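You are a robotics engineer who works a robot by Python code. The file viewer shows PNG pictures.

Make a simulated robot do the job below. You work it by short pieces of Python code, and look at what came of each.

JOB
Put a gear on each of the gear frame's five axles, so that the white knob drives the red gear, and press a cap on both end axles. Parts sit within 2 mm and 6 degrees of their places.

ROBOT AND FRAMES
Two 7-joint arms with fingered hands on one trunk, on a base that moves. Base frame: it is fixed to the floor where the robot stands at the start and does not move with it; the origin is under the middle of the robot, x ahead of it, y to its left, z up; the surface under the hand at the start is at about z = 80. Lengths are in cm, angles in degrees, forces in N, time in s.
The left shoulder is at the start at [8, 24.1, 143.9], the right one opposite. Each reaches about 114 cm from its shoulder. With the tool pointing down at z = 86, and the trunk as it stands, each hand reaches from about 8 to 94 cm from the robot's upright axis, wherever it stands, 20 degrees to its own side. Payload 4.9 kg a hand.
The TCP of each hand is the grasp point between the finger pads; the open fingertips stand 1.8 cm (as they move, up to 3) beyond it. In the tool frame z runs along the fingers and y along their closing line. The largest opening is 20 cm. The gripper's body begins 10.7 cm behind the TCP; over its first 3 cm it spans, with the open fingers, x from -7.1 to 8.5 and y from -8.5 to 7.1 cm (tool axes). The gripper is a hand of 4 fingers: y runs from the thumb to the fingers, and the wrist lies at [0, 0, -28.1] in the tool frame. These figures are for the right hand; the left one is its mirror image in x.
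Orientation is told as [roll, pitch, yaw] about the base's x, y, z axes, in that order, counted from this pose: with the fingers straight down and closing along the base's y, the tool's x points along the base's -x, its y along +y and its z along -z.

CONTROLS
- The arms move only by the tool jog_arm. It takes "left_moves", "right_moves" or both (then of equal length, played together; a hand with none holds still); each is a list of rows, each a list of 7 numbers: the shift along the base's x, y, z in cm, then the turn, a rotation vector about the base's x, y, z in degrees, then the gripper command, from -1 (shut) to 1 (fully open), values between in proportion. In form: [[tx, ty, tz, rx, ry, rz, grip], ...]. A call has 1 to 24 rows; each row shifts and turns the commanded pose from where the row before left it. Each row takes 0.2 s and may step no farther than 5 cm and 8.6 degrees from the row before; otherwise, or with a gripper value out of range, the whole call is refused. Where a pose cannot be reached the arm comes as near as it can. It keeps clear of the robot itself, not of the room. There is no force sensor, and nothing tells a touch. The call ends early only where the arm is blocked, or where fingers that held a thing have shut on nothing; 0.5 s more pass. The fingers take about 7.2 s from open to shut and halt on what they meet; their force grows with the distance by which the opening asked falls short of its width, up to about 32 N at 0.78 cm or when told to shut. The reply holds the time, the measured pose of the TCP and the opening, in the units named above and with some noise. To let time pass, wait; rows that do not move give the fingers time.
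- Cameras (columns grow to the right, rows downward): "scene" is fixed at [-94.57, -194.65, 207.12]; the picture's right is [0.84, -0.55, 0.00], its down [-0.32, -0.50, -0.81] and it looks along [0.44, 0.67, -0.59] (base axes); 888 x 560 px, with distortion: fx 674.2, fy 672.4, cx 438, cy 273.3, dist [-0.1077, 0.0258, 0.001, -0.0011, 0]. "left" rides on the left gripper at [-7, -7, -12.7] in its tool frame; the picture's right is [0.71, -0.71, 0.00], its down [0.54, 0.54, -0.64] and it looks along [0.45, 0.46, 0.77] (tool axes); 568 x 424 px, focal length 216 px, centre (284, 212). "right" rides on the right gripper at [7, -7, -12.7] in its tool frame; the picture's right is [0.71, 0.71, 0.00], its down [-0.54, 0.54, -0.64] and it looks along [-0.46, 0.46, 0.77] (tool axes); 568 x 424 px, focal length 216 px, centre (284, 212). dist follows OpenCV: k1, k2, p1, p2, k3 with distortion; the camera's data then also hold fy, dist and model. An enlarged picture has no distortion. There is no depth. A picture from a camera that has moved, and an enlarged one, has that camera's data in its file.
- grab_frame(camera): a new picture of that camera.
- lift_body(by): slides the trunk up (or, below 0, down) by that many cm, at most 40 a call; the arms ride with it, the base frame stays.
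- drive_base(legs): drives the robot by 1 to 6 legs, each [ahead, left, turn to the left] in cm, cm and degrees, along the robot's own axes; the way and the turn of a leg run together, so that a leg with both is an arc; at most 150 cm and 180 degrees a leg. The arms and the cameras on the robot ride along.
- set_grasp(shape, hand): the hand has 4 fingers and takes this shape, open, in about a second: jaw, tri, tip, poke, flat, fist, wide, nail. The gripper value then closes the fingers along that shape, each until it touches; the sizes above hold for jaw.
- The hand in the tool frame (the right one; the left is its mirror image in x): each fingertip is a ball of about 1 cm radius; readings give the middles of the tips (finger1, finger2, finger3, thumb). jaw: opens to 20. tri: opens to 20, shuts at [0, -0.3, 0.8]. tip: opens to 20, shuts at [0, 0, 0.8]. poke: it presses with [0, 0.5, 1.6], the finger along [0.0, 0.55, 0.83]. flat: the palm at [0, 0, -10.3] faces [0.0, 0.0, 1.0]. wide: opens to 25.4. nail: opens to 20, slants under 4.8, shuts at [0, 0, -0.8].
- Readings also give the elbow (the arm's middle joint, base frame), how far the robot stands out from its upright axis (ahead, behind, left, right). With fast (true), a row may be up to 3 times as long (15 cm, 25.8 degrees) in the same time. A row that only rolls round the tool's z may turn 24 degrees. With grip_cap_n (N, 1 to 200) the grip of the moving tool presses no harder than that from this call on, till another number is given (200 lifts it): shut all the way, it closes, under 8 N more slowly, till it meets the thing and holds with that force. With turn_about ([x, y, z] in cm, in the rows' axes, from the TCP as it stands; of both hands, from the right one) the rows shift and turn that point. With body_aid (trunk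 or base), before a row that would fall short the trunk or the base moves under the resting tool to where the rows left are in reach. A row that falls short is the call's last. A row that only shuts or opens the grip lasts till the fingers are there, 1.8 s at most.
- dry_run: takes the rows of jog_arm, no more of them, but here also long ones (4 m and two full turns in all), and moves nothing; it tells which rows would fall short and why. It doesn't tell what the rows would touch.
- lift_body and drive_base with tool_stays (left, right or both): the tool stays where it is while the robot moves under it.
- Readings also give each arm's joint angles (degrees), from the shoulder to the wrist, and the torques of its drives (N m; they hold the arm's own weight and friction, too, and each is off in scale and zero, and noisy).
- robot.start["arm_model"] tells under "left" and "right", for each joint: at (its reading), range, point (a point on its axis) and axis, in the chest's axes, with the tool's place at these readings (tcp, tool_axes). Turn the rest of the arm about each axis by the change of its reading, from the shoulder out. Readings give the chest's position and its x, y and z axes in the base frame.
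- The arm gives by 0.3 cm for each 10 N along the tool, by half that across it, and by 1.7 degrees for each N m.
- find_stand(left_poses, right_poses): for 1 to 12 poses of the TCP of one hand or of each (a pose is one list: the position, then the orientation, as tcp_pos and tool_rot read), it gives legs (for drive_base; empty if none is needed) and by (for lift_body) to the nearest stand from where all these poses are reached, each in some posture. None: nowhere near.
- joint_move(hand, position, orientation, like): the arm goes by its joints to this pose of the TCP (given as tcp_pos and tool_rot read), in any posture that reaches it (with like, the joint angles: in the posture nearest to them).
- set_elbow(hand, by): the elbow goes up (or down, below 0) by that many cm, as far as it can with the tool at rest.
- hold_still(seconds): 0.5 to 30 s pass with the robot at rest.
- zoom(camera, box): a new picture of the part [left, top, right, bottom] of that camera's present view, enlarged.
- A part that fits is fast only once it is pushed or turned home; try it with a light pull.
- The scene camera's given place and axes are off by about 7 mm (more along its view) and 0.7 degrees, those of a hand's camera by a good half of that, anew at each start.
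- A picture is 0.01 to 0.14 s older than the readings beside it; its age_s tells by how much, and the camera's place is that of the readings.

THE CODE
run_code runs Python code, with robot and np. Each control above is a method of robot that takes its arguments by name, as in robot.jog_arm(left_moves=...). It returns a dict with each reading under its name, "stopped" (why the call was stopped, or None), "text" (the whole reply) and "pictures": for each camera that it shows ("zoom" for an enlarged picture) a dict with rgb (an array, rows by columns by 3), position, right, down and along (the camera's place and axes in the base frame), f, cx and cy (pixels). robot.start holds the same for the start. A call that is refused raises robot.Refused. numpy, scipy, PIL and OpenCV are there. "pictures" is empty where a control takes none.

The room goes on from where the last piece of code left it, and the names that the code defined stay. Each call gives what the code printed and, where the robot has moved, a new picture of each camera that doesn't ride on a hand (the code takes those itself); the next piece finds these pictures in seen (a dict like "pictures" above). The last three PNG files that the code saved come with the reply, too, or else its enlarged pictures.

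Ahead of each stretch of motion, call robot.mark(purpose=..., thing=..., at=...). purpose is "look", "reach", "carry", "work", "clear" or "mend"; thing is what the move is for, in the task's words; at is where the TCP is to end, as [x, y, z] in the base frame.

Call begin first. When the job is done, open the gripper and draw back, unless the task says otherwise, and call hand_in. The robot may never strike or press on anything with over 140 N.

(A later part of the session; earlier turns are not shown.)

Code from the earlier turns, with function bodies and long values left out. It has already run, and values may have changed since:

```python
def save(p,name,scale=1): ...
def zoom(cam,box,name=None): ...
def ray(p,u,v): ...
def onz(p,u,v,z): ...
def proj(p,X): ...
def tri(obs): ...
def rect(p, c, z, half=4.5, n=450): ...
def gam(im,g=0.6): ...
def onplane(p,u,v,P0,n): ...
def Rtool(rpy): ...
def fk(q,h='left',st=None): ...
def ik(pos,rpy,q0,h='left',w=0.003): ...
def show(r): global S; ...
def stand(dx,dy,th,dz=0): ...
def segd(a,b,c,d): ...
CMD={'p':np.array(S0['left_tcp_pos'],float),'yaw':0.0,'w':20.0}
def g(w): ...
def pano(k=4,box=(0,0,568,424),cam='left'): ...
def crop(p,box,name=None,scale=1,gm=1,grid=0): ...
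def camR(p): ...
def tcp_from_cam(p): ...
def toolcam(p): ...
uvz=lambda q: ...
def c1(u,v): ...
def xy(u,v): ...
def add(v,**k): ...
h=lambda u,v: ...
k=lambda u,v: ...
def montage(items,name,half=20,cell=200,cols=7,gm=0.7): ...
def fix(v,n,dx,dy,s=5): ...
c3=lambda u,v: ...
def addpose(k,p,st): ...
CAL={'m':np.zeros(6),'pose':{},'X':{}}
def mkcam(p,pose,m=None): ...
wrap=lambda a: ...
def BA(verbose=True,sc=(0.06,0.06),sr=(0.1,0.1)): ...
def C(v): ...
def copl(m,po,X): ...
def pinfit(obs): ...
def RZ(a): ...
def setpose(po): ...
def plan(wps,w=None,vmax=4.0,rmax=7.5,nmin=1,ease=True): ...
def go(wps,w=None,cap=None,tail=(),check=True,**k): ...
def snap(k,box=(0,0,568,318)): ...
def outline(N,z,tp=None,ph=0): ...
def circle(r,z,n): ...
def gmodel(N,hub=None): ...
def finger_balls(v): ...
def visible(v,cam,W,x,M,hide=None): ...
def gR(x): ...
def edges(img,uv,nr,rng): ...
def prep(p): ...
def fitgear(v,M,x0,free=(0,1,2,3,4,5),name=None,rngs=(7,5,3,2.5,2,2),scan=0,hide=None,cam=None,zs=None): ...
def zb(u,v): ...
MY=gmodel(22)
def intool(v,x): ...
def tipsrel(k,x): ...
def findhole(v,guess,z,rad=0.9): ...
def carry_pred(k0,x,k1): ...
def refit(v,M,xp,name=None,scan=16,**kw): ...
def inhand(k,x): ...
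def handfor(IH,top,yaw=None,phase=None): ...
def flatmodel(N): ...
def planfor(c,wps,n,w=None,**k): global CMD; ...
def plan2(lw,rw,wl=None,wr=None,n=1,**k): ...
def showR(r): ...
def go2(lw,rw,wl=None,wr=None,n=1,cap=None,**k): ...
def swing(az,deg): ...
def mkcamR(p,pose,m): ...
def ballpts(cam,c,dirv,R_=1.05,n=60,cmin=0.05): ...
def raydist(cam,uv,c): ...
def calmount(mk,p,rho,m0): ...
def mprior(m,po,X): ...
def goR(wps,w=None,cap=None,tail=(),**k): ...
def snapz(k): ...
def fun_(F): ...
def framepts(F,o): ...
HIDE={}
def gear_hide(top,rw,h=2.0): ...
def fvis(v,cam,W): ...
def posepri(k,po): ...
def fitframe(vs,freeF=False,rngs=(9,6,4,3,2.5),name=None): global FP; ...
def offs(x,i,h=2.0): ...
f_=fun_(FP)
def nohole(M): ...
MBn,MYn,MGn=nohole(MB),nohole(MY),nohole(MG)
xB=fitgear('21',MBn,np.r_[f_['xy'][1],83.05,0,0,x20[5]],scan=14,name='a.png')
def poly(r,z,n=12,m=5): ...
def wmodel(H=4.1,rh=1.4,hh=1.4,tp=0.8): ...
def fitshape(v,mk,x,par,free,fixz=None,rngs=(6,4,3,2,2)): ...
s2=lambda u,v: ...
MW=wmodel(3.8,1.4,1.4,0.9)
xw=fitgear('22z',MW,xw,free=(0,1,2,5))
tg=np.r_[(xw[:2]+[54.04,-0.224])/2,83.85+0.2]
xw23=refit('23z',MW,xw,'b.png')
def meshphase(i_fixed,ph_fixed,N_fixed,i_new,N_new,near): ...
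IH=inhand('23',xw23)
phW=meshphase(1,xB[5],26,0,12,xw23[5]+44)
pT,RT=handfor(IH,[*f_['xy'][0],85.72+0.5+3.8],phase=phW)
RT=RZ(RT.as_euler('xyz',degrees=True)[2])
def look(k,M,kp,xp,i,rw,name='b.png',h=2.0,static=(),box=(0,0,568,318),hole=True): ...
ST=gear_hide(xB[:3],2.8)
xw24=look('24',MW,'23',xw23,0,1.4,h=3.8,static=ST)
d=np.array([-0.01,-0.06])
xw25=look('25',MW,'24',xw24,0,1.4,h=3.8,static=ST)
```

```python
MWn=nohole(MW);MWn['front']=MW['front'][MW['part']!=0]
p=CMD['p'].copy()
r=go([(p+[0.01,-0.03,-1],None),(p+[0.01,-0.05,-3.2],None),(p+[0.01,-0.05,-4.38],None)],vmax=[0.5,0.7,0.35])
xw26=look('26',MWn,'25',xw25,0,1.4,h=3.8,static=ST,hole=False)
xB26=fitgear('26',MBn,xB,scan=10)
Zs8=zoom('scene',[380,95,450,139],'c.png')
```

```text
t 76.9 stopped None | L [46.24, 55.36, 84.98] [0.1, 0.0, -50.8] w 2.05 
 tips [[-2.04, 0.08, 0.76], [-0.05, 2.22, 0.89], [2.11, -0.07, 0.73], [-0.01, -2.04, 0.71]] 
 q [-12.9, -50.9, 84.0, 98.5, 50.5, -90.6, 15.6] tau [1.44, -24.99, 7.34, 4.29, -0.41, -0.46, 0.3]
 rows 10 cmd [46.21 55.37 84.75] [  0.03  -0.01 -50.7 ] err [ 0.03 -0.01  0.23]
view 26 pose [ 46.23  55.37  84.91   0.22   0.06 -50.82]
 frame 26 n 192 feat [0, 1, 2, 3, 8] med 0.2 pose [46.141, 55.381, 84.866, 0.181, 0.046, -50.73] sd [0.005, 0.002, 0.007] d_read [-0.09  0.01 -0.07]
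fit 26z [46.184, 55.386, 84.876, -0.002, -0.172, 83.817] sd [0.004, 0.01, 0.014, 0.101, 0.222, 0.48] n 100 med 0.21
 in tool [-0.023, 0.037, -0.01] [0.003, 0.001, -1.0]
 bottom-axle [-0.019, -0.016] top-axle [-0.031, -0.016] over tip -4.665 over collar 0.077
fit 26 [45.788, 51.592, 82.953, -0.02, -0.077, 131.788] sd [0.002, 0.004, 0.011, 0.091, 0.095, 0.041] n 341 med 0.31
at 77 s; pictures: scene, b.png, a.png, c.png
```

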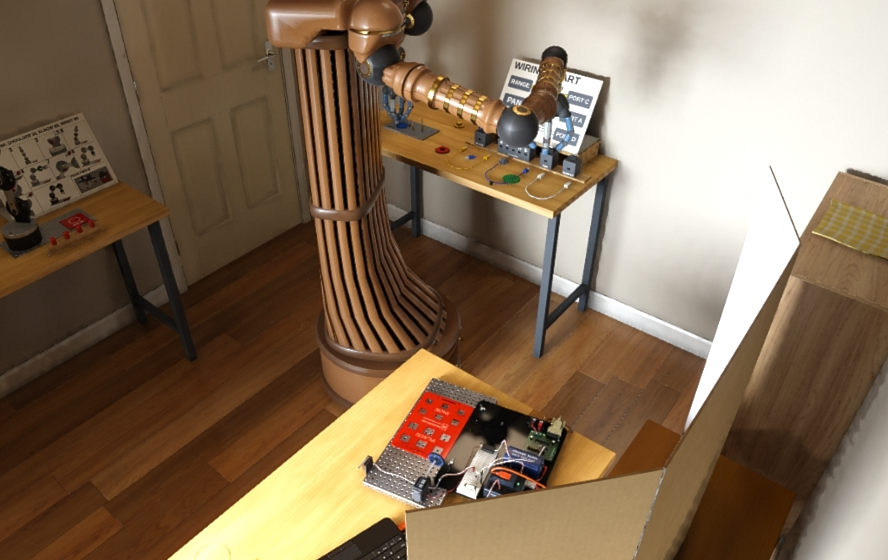

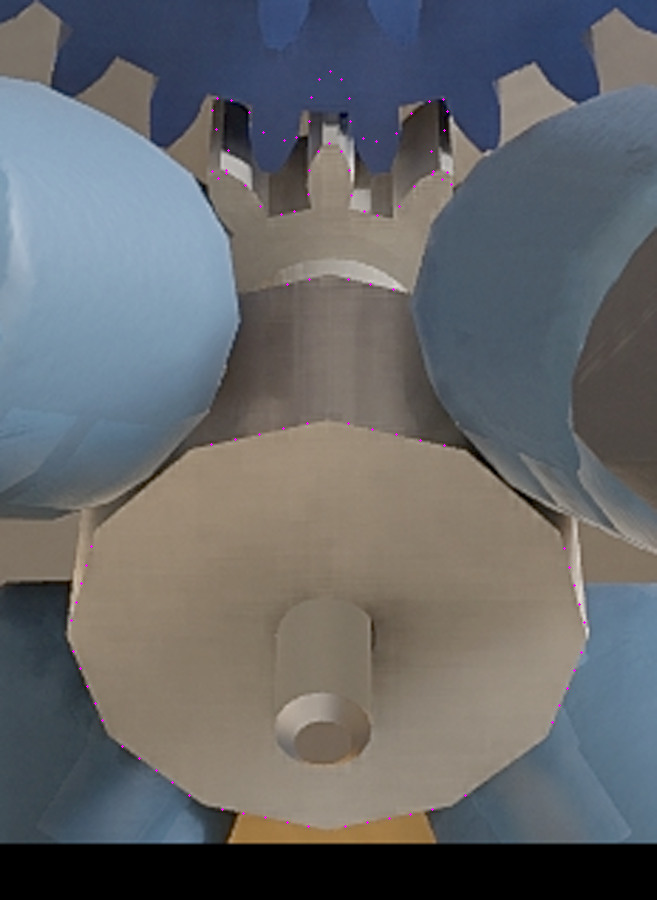

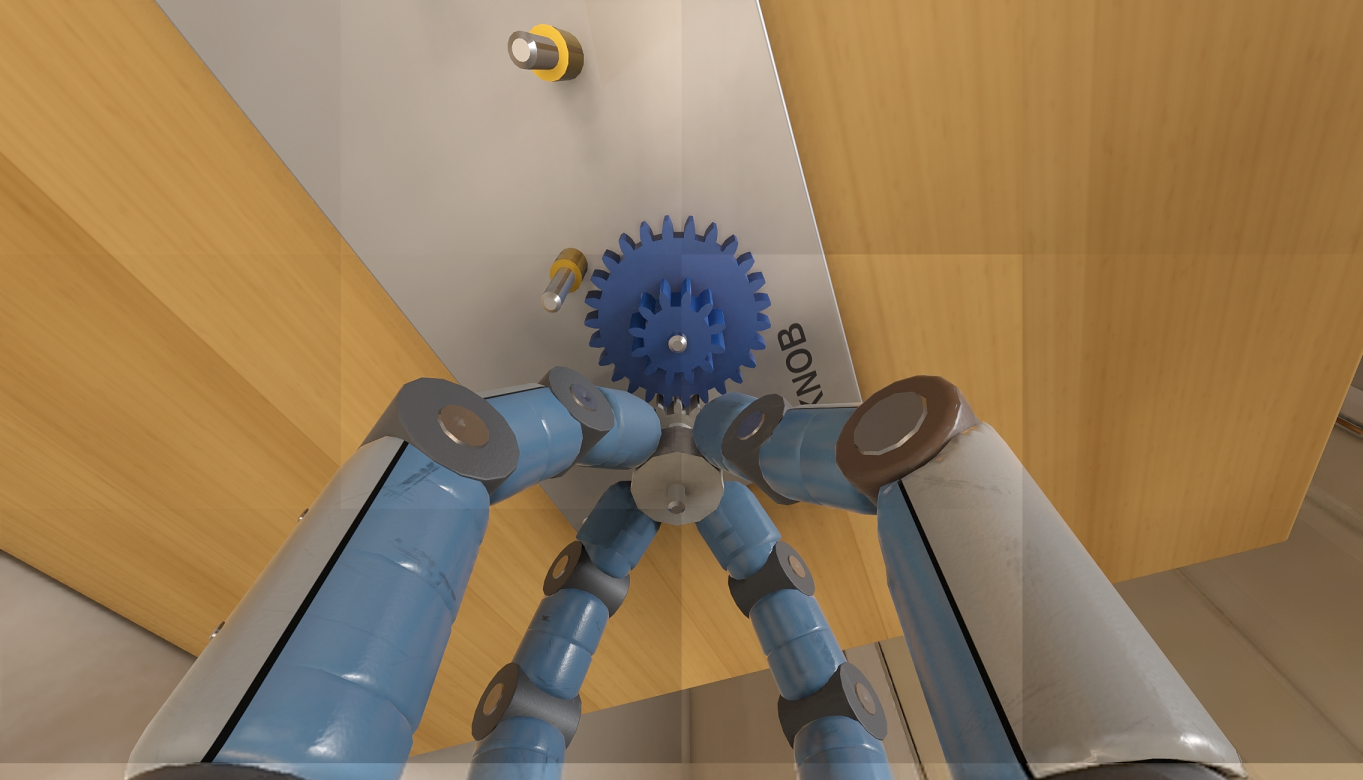

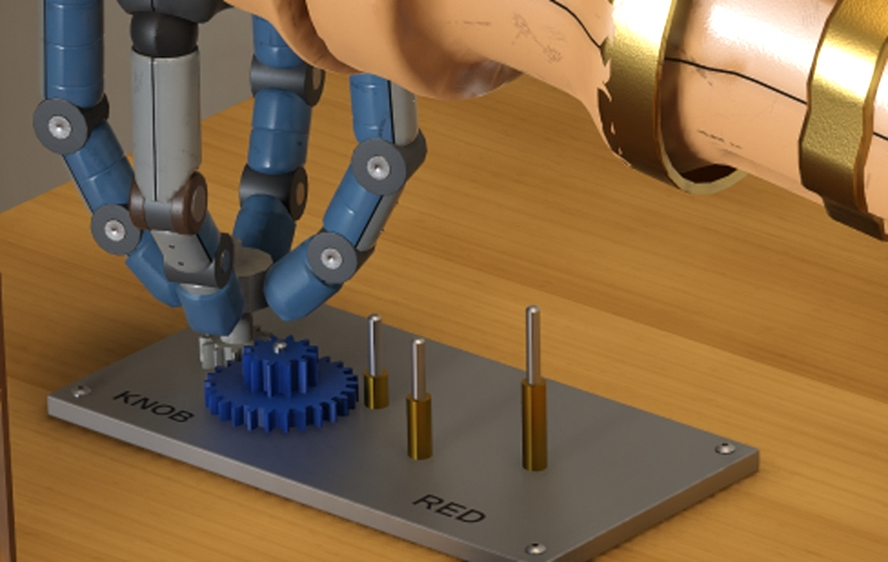

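```python
def clearance(c,ztcp,yaw,rho,obs):
    out={}
    pts=[]
    for a in range(4):
        e_=RZ(yaw+90*a).apply([1,0,0]);ch=[(rho,-0.8,1.03),(rho+2.05,1.0,1.2),(6.15+(rho-2.1)*.6,4.7,1.3)]
        for (r0,z0,a0),(r1,z1,a1) in zip(ch[:-1],ch[1:]):
            for s in np.linspace(0,1,12): pts.append((np.r_[c,ztcp]+e_*(r0+(r1-r0)*s)+[0,0,z0+(z1-z0)*s],a0+(a1-a0)*s))
    for n,(xy_,r_,zt) in obs.items(): out[n]=round(float(min(np.hypot(max(np.linalg.norm(p[:2]-xy_)-r_,0),max(p[2]-zt,0))-a for p,a in pts)),2)
    return out
XY=f_['xy']
obs={'knob':(XY[0],1.4,84.8),'ax1':(XY[0],.25,85.75),'blue':(XY[1],1.38,83.0),'ax2':(XY[1],.25,83.25),'ax4':(XY[3],.25,85.25),'ax5':(XY[4],.25,86.85)}
for yaw in range(-90,0,6): print(yaw,clearance(XY[2],84.6+0.25,yaw,2.05,obs),clearance(XY[2],84.85,yaw,2.5,obs))
for gy in(-13.2,-43.2,-73.2,-103.2):
    ph=meshphase(1,131.79,12,2,22,1.8+(-40-gy));print(gy,'place yaw',gy+ph-1.8,ph)
```

```text
-90 {'knob': 0.62, 'ax1': 1.36, 'blue': 0.17, 'ax2': 0.84, 'ax4': -0.24, 'ax5': 1.76} {'knob': 0.44, 'ax1': 1.2, 'blue': 0.1, 'ax2': 0.71, 'ax4': -0.4, 'ax5': 1.52}
-84 {'knob': 0.35, 'ax1': 0.98, 'blue': 0.27, 'ax2': 1.03, 'ax4': 0.1, 'ax5': 1.48} {'knob': 0.13, 'ax1': 0.76, 'blue': 0.22, 'ax2': 0.95, 'ax4': 0.01, 'ax5': 1.2}
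-78 {'knob': 0.15, 'ax1': 0.66, 'blue': 0.4, 'ax2': 1.22, 'ax4': 0.48, 'ax5': 1.33} {'knob': -0.1, 'ax1': 0.38, 'blue': 0.38, 'ax2': 1.19, 'ax4': 0.43, 'ax5': 1.03}
-72 {'knob': 0.03, 'ax1': 0.44, 'blue': 0.36, 'ax2': 1.16, 'ax4': 0.88, 'ax5': 1.34} {'knob': -0.24, 'ax1': 0.1, 'blue': 0.32, 'ax2': 1.1, 'ax4': 0.86, 'ax5': 1.04}
-66 {'knob': -0.01, 'ax1': 0.36, 'blue': 0.23, 'ax2': 0.97, 'ax4': 1.27, 'ax5': 1.5} {'knob': -0.28, 'ax1': -0.01, 'blue': 0.17, 'ax2': 0.86, 'ax4': 1.28, 'ax5': 1.22}
-60 {'knob': 0.03, 'ax1': 0.43, 'blue': 0.14, 'ax2': 0.78, 'ax4': 1.65, 'ax5': 1.79} {'knob': -0.24, 'ax1': 0.1, 'blue': 0.07, 'ax2': 0.64, 'ax4': 1.68, 'ax5': 1.56}
-54 {'knob': 0.15, 'ax1': 0.65, 'blue': 0.07, 'ax2': 0.61, 'ax4': 1.73, 'ax5': 2.18} {'knob': -0.11, 'ax1': 0.37, 'blue': 0.02, 'ax2': 0.43, 'ax4': 1.76, 'ax5': 1.99}
-48 {'knob': 0.34, 'ax1': 0.97, 'blue': 0.03, 'ax2': 0.47, 'ax4': 1.35, 'ax5': 2.62} {'knob': 0.12, 'ax1': 0.75, 'blue': 0.02, 'ax2': 0.24, 'ax4': 1.37, 'ax5': 2.48}
-42 {'knob': 0.61, 'ax1': 1.35, 'blue': 0.02, 'ax2': 0.36, 'ax4': 0.96, 'ax5': 3.11} {'knob': 0.43, 'ax1': 1.19, 'blue': 0.02, 'ax2': 0.1, 'ax4': 0.95, 'ax5': 3.0}
-36 {'knob': 0.93, 'ax1': 1.77, 'blue': 0.02, 'ax2': 0.3, 'ax4': 0.56, 'ax5': 3.61} {'knob': 0.8, 'ax1': 1.66, 'blue': 0.02, 'ax2': 0.02, 'ax4': 0.53, 'ax5': 3.55}
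-30 {'knob': 1.29, 'ax1': 2.2, 'blue': 0.02, 'ax2': 0.28, 'ax4': 0.18, 'ax5': 4.08} {'knob': 1.2, 'ax1': 2.15, 'blue': 0.02, 'ax2': -0.0, 'ax4': 0.1, 'ax5': 4.05}
-24 {'knob': 1.67, 'ax1': 2.64, 'blue': 0.02, 'ax2': 0.31, 'ax4': -0.17, 'ax5': 3.57} {'knob': 1.61, 'ax1': 2.62, 'blue': 0.02, 'ax2': 0.04, 'ax4': -0.31, 'ax5': 3.51}
-18 {'knob': 1.68, 'ax1': 2.65, 'blue': 0.02, 'ax2': 0.39, 'ax4': -0.44, 'ax5': 3.07} {'knob': 1.62, 'ax1': 2.63, 'blue': 0.02, 'ax2': 0.15, 'ax4': -0.67, 'ax5': 2.96}
-12 {'knob': 1.3, 'ax1': 2.21, 'blue': 0.04, 'ax2': 0.51, 'ax4': -0.56, 'ax5': 2.59} {'knob': 1.2, 'ax1': 2.16, 'blue': 0.02, 'ax2': 0.3, 'ax4': -0.84, 'ax5': 2.44}
-6 {'knob': 0.94, 'ax1': 1.78, 'blue': 0.09, 'ax2': 0.67, 'ax4': -0.48, 'ax5': 2.14} {'knob': 0.81, 'ax1': 1.67, 'blue': 0.03, 'ax2': 0.5, 'ax4': -0.73, 'ax5': 1.95}
-13.2 place yaw -44.861129126665375 -29.861129126665375
-43.2 place yaw -42.13385639939264 2.8661436006073586
-73.2 place yaw -39.406583672119915 35.593416327880085
-103.2 place yaw -36.67931094484719 68.32068905515281
at 77 s; pictures: none, as the robot has not moved
```

```python
def release_to(w0,up,wps,w1,vmax,thing,nxt,at):
    p=CMD['p'].copy()
    robot.mark(purpose='clear',thing=thing,at=[float(a) for a in p+[0,0,up]])
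    r=robot.jog_arm(left_moves=[[0,0,0,0,0,0,g(w0)]]+[[0,0,up*s,0,0,0,g(w0)] for s in(0.15,0.35,0.5)]);show(r);CMD['p']=p+[0,0,up];CMD['w']=w0
    if wps:
        robot.mark(purpose='reach',thing=nxt,at=[float(a) for a in at]);return go(wps,w1,vmax=vmax)
yl=CAL['X']['yel']
r=release_to(3.3,4,[((54,52,90),RZ(-48)),((67.5,40.3,86.5),RZ(-43.2)),((*yl[:2],84.6),None)],3.0,[3,3.5,1.5],'white knob','yellow gear',[*yl[:2],82.6])
P27=snap('27');crop(P27,(0,0,2272,1300),'a.png',0.6,0.8)
xy27=fitgear('27z',MY,[*findhole('27z',yl,82,0.8),0,0,1.8],free=(0,1,2,5),scan=10,name='b.png');tipsrel('27',xy27)
Zs8=zoom('scene',[380,100,450,144],'c.png')
```

```text
t 79.0 stopped None | L [46.17, 55.4, 88.95] [0.1, 0.0, -50.7] w 3.29 
 tips [[-2.69, 0.05, 0.83], [-0.01, 2.61, 0.77], [2.64, 0.04, 0.8], [-0.03, -2.71, 0.74]] 
 q [-12.9, -52.8, 86.4, 102.0, 52.9, -94.2, 17.2] tau [-1.16, -25.83, 8.63, 5.41, 0.04, -0.12, 0.3]
t 81.6 stopped None | L [68.74, 39.19, 84.57] [0.1, -0.1, -43.0] w 2.99 
 tips [[-2.49, -0.02, 0.79], [-0.08, 2.49, 0.87], [2.54, -0.06, 0.81], [0.0, -2.45, 0.83]] 
 q [-42.5, -44.2, 90.8, 97.0, 44.5, -95.3, 47.1] tau [-0.74, -24.47, 7.6, 6.33, 0.11, 0.02, 0.33]
 rows 11 cmd [68.66 39.33 84.6 ] [  0.    0.  -43.2] err [ 0.08 -0.14 -0.03]
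view 27 pose [ 68.61  39.29  84.56   0.21   0.07 -42.98]
fit 27z [68.73, 39.273, 82.034, 0.0, 0.0, 1.852] sd [0.002, 0.012, 0.02, 0.078] n 198 med 0.32
tips r [2.39 2.43 2.64 2.51] z [1.73 1.66 1.72 1.69] ang mod30 [13.24 15.67 17.79 12.86]
at 82 s; pictures: scene, a.png, b.png, c.png
```

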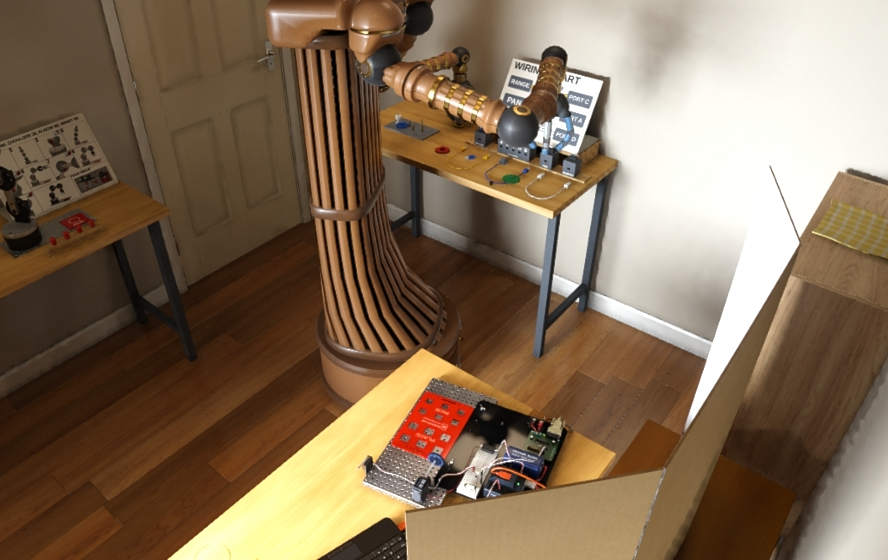

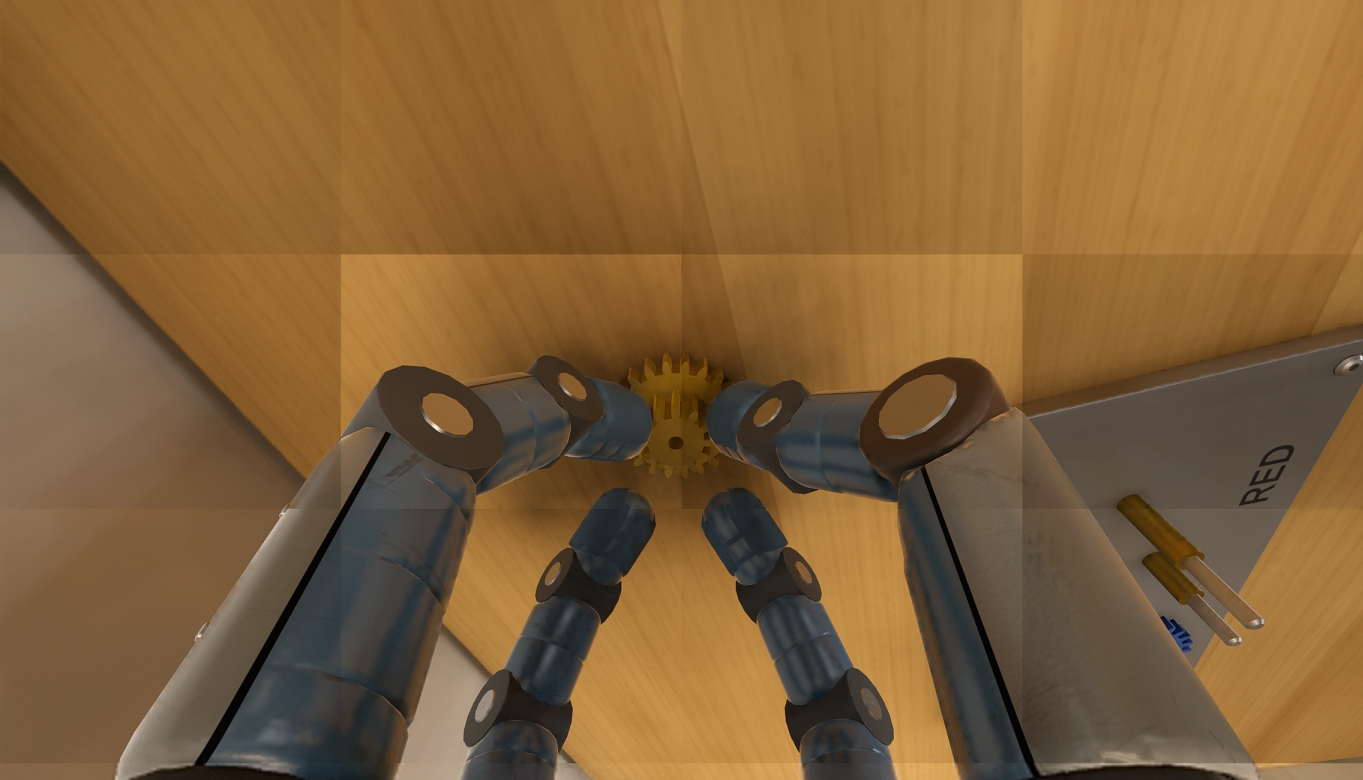

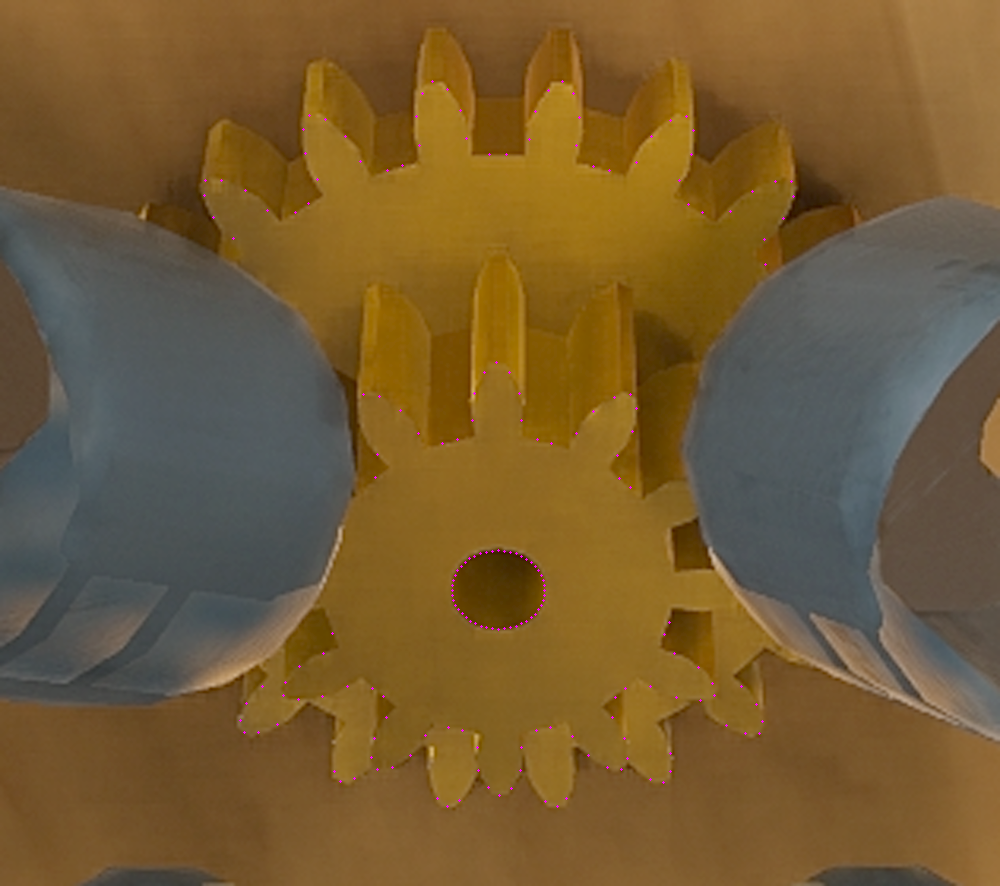

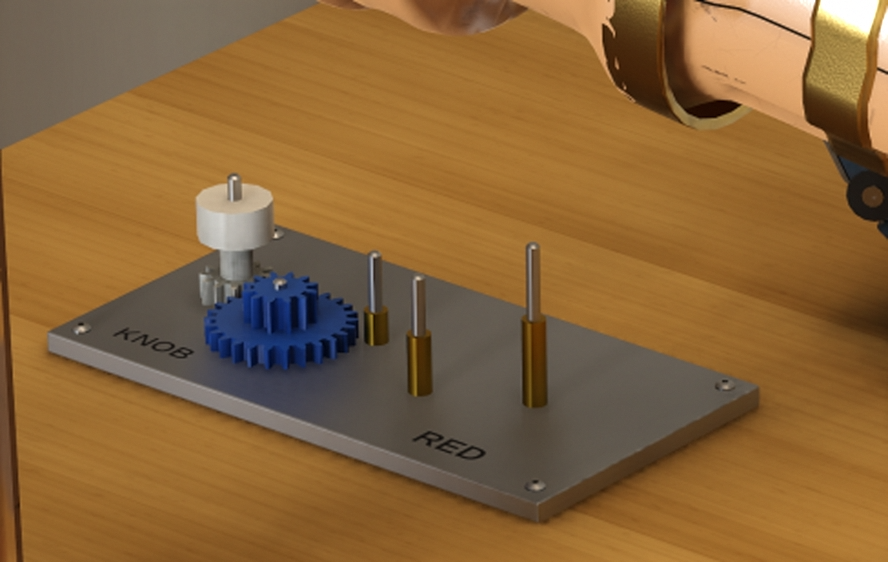

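```python
setpose(CAL['pose']['27'])
tg=xy27[:3]+[0,0,0.65]
r=go([(tg+[0,0,1.2],None),(tg,None)],vmax=0.7,cap=7)
snapz('28');xy28=refit('28z',MY,xy27,'a.png')
it=intool('28',xy28)[0]
if 0.58<it[2]<0.8 and np.linalg.norm(it[:2])<0.2:
    dz=min(0,0.61-it[2])
    r=go([(CMD['p']+[0,0,dz],None)],0,tail=(0,),cap=7)
    snapz('29');xy29=refit('29z',MY,xy28,'b.png')
```

```text
t 82.7 stopped None | L [68.78, 39.27, 82.89] [0.0, 0.0, -42.9] w 2.99 
 tips [[-2.49, -0.02, 0.79], [-0.08, 2.49, 0.87], [2.54, -0.06, 0.81], [0.0, -2.45, 0.83]] 
 q [-42.8, -43.6, 90.1, 95.2, 43.7, -93.7, 46.5] tau [0.11, -23.93, 7.13, 6.72, -0.06, 0.04, 0.32]
 rows 4 cmd [68.73 39.27 82.68] [  0.21   0.07 -42.98] err [ 0.05 -0.    0.21]
view 28 pose [ 68.78  39.27  82.76   0.08   0.07 -42.96]
fit 28z [68.775, 39.303, 81.92, -0.047, -0.087, 1.873] sd [0.002, 0.011, 0.016, 0.149, 0.13, 0.08] n 212 med 0.28
 in tool [0.026, 0.024, 0.839] [0.003, 0.001, -1.0]
tips r [2.52 2.47 2.52 2.47] z [ 0.04 -0.03  0.04  0.01] ang mod30 [14.16 12.71 17.07 15.76]
at 83 s; pictures: scene, a.png
```

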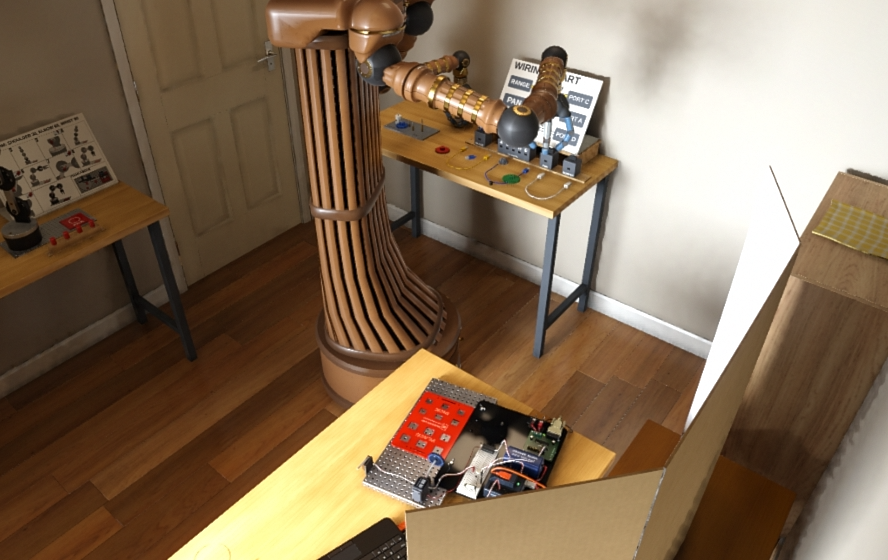

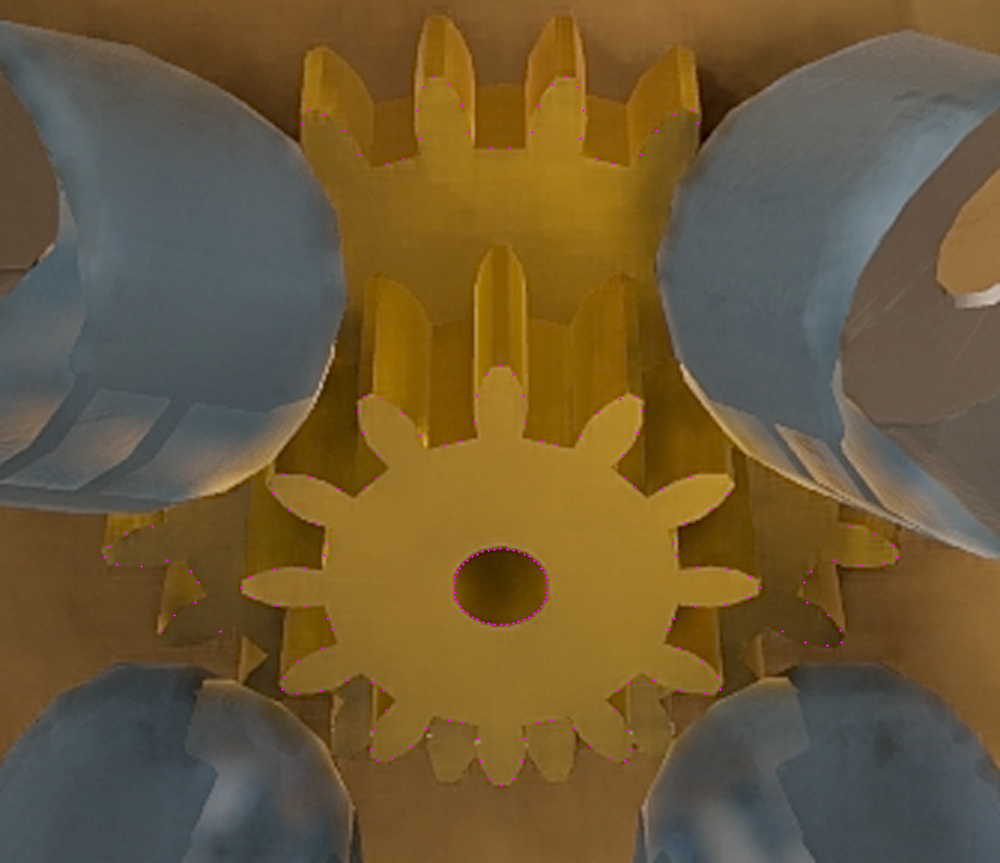

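```python
r=go([(CMD['p']+[0,0,-0.21],None)],tail=(3.0,0),cap=7)
snapz('29');xy29=refit('29z',MY,xy28,'b.png')
```

```text
t 84.3 stopped None | L [68.81, 39.2, 82.63] [0.0, 0.0, -42.9] w 2.23 
 tips [[-2.09, 0.05, 0.75], [-0.02, 2.02, 0.7], [1.98, 0.02, 0.73], [-0.02, -1.93, 0.81]] 
 q [-42.7, -43.5, 90.0, 95.0, 43.6, -93.5, 46.4] tau [0.04, -23.55, 7.17, 6.29, -0.09, 0.06, 0.35]
 rows 3 cmd [68.73 39.27 82.47] [  0.21   0.07 -42.98] err [ 0.08 -0.07  0.16]
view 29 pose [ 68.67  39.19  82.57   0.     0.08 -42.99]
fit 29z [68.709, 39.175, 82.008, 0.645, -0.109, 1.684] sd [0.002, 0.018, 0.025, 0.372, 0.24, 0.154] n 138 med 0.3
 in tool [-0.039, 0.021, 0.56] [-0.005, -0.009, -1.0]
tips r [2.05 2.   2.02 1.95] z [-0.18 -0.16 -0.18 -0.23] ang mod30 [16.08 15.85 15.41 14.81]
at 84 s; pictures: scene, b.png
```

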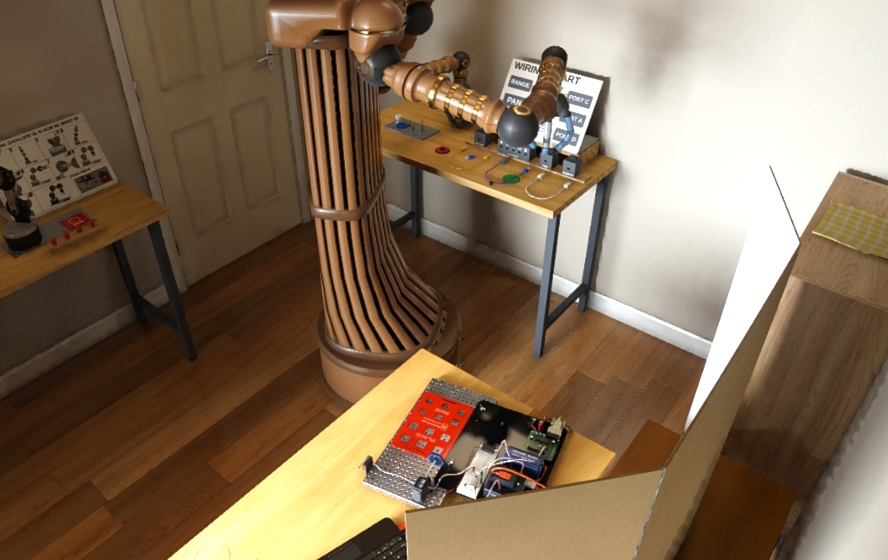

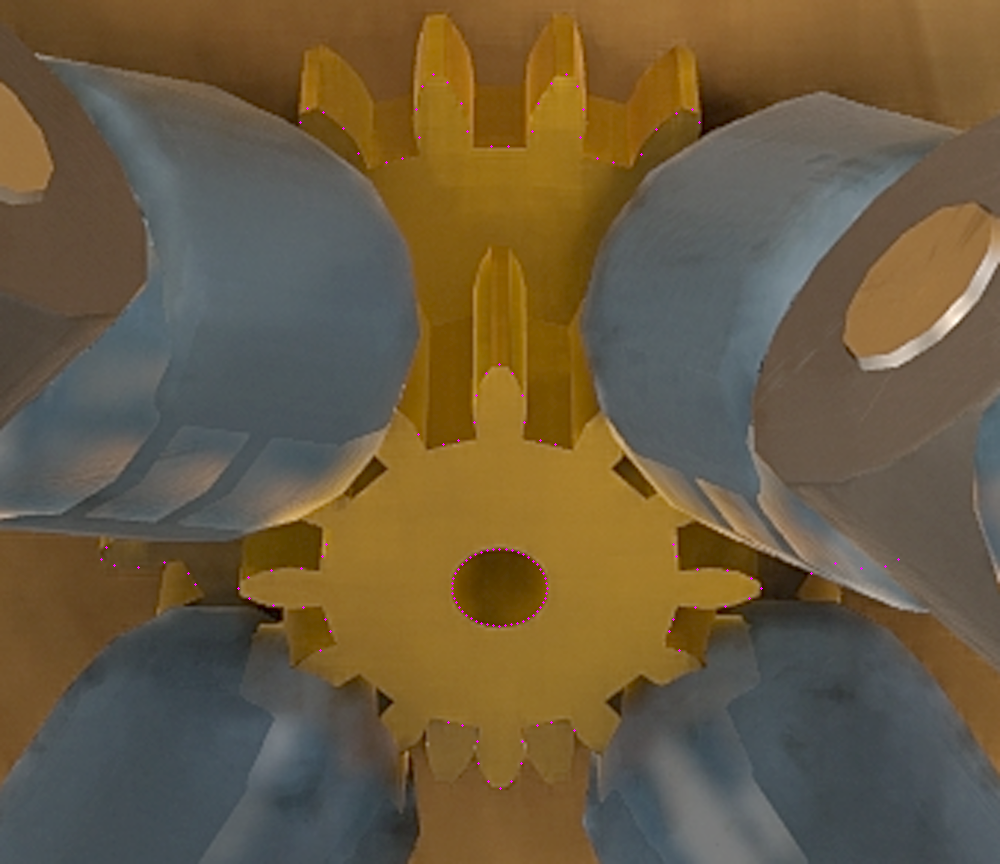

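```python
IH=inhand('29',xy29);setpose(CAL['pose']['29'])
phY=meshphase(1,131.79,12,2,22,2.8)
pT,RT=handfor(IH,[*XY[2],84.22+0.5+2],phase=phY);RT=RZ(RT.as_euler('xyz',degrees=True)[2]);print(phY,pT,RT.as_euler('xyz',degrees=True))
robot.mark(purpose='carry',thing='yellow gear',at=[48.7,49.85,84.85])
r=go([(CMD['p']+[0,0,1.2],None),(CMD['p']+[-2,1.2,4],RT),((55,48,89.2),None),(pT+[1.5,0,1.5],None),(pT+[0,0,0.9],None),(pT,None)],vmax=[0.8,2,2.5,2.5,1.5,0.7])
WH=np.r_[46.195,55.39,84.8]
ST=gear_hide(xB[:3],2.8)+[(WH-[0,0,dz],1.45) for dz in(0,0.7,1.4,2.9,3.8)]+[(WH-[0,0,2.1],0.7)]
xy30=look('30',MY,'29',xy29,2,2.4,static=ST)
xB30=fitgear('30z',MBn,xB,free=(5,),scan=12,hide=gear_hide(xy30[:3],2.4),name='c.png')
```

```text
2.8661436006073586 [48.66 49.86 87.28] [  0.    0.  -41.8]
t 87.9 stopped None | L [48.91, 50.04, 87.52] [-0.2, -0.1, -41.9] w 2.23 
 tips [[-2.09, 0.05, 0.75], [-0.02, 2.02, 0.7], [2.12, -0.05, 0.87], [-0.02, -1.93, 0.81]] 
 q [-12.9, -48.3, 83.7, 106.6, 48.5, -96.4, 30.8] tau [-1.13, -23.1, 8.27, 5.96, 0.03, 0.05, 0.31]
 rows 15 cmd [48.66 49.86 87.28] [  0.    0.  -41.8] err [0.25 0.18 0.24]
view 30 pose [ 48.84  49.99  87.38  -0.1   -0.04 -41.87]
 frame 30 n 185 feat [3, 4, 5, 7, 8] med 0.19 pose [48.728, 50.0, 87.281, -0.122, -0.001, -41.871] sd [0.004, 0.003, 0.01] d_read [-0.14 -0.01 -0.14]
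fit 30z [48.756, 50.041, 86.683, -0.077, -0.648, 2.967] sd [0.002, 0.012, 0.018, 0.259, 0.194, 0.13] n 144 med 0.28
 in tool [0.006, 0.051, 0.598] [0.009, -0.009, -1.0]
tips r [2.09 1.97 2.12 1.98] z [-0.17 -0.12 -0.25 -0.2 ] ang mod30 [15.11 14.44 17.94 15.85]
 bottom-axle [0.081, 0.197] top-axle [0.059, 0.199] over tip 0.446 over collar 2.64
fit 30z [45.792, 51.593, 82.946, -0.082, 0.023, 131.709] sd [0.125] n 59 med 0.27
at 88 s; pictures: scene, b.png, a.png, c.png
```

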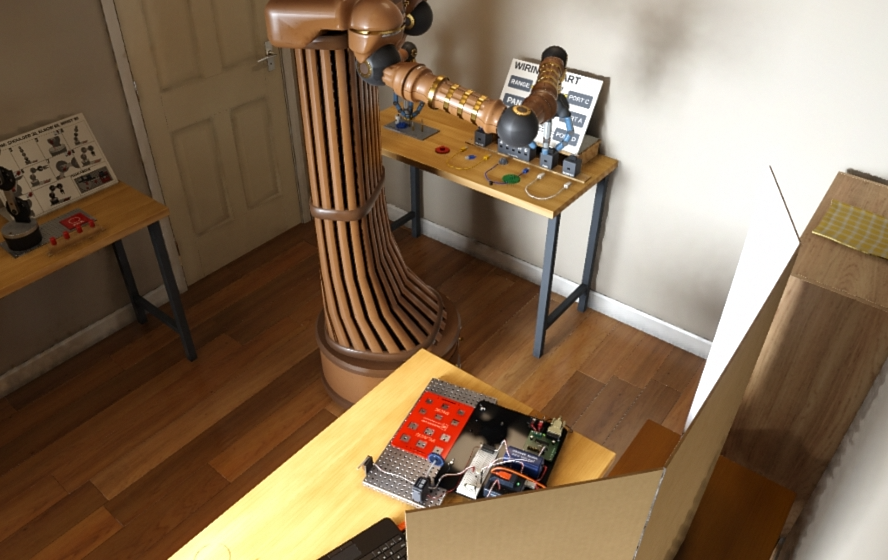

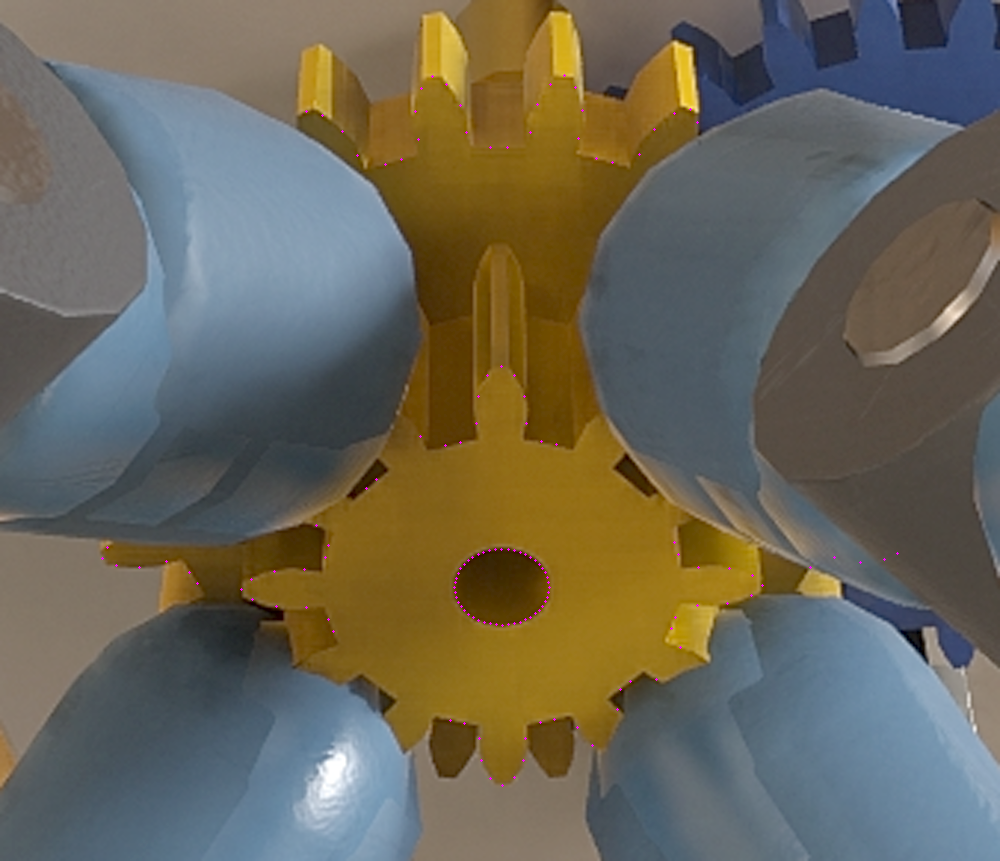

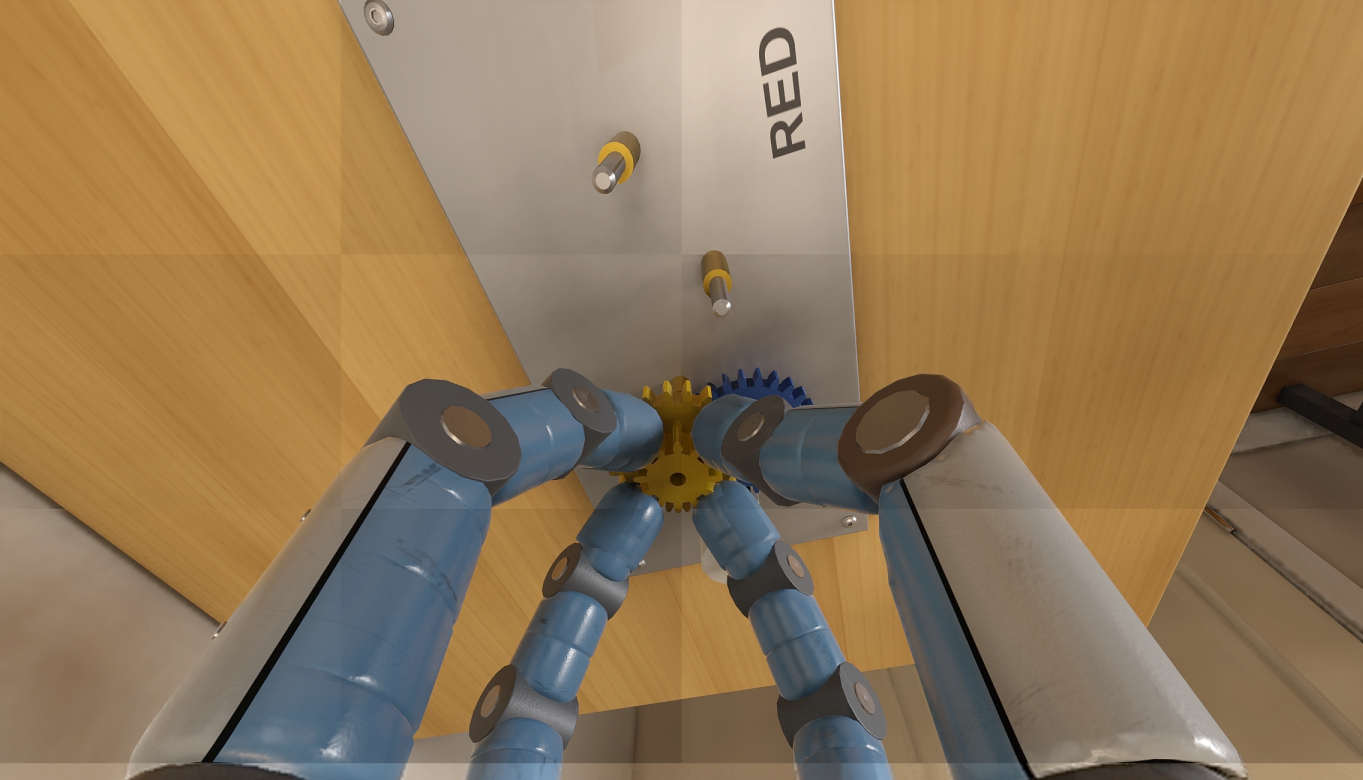

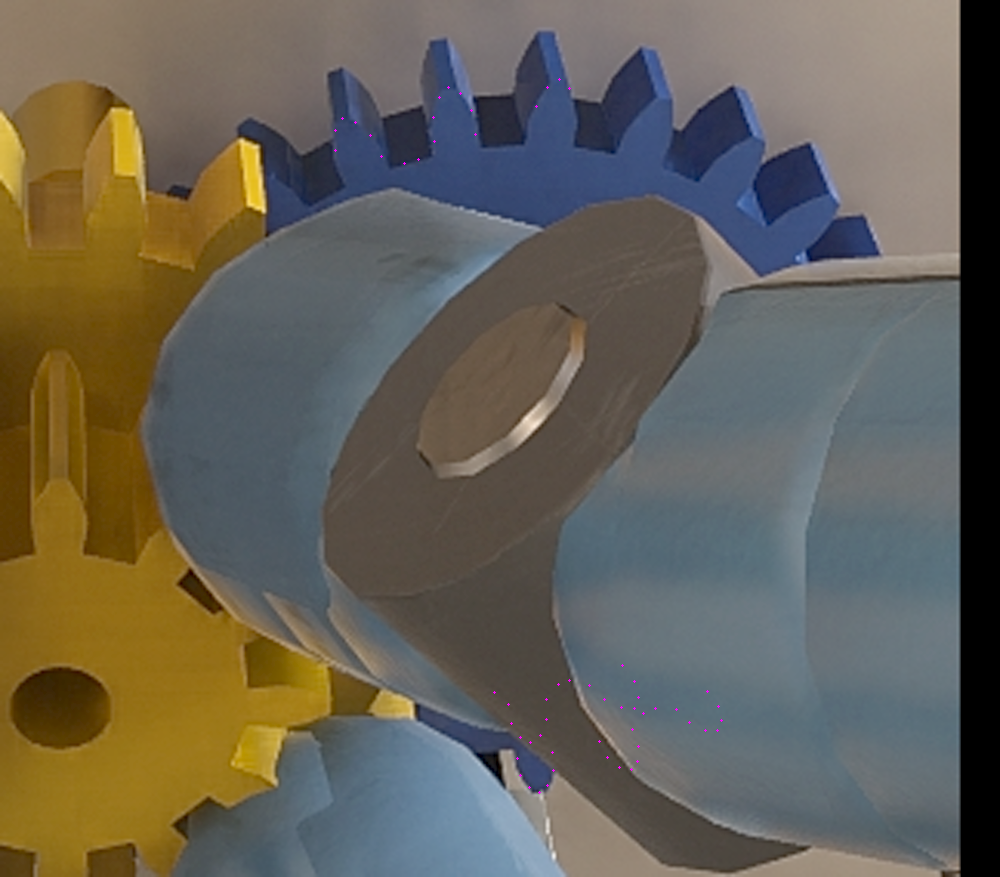

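```python
setpose(CAL['pose']['30'])
r=go([(CMD['p']+[-0.075,-0.18,-0.25],None)],vmax=0.2,ease=False)
xy31=look('31',MY,'30',xy30,2,2.4,static=ST)
```

```text
t 88.7 stopped None | L [48.72, 49.65, 87.22] [-0.1, -0.1, -41.9] w 2.23 
 tips [[-2.09, 0.05, 0.75], [-0.02, 2.02, 0.7], [2.12, -0.05, 0.87], [-0.02, -1.93, 0.81]] 
 q [-12.4, -48.1, 83.2, 106.9, 48.2, -96.3, 30.9] tau [-1.65, -22.41, 7.64, 5.56, -0.04, -0.12, 0.35]
 rows 2 cmd [48.65 49.82 87.03] [ -0.12  -0.   -41.87] err [ 0.07 -0.17  0.19]
view 31 pose [ 48.61  49.59  87.11  -0.09  -0.05 -41.79]
 frame 31 n 201 feat [0, 1, 3, 4, 5, 7, 8] med 0.2 pose [48.611, 49.774, 87.054, -0.122, -0.031, -41.85] sd [0.004, 0.003, 0.01] d_read [-0.03  0.16 -0.09]
fit 31z [48.637, 49.816, 86.457, -0.159, -0.796, 3.007] sd [0.002, 0.013, 0.019, 0.258, 0.202, 0.131] n 144 med 0.28
 in tool [0.009, 0.05, 0.596] [0.012, -0.009, -1.0]
tips r [2.1  1.97 2.12 1.98] z [-0.18 -0.12 -0.25 -0.2 ] ang mod30 [15.1  14.34 17.92 15.91]
 bottom-axle [-0.033, -0.031] top-axle [-0.06, -0.025] over tip 0.221 over collar 2.414
at 89 s; pictures: scene, b.png, a.png
```

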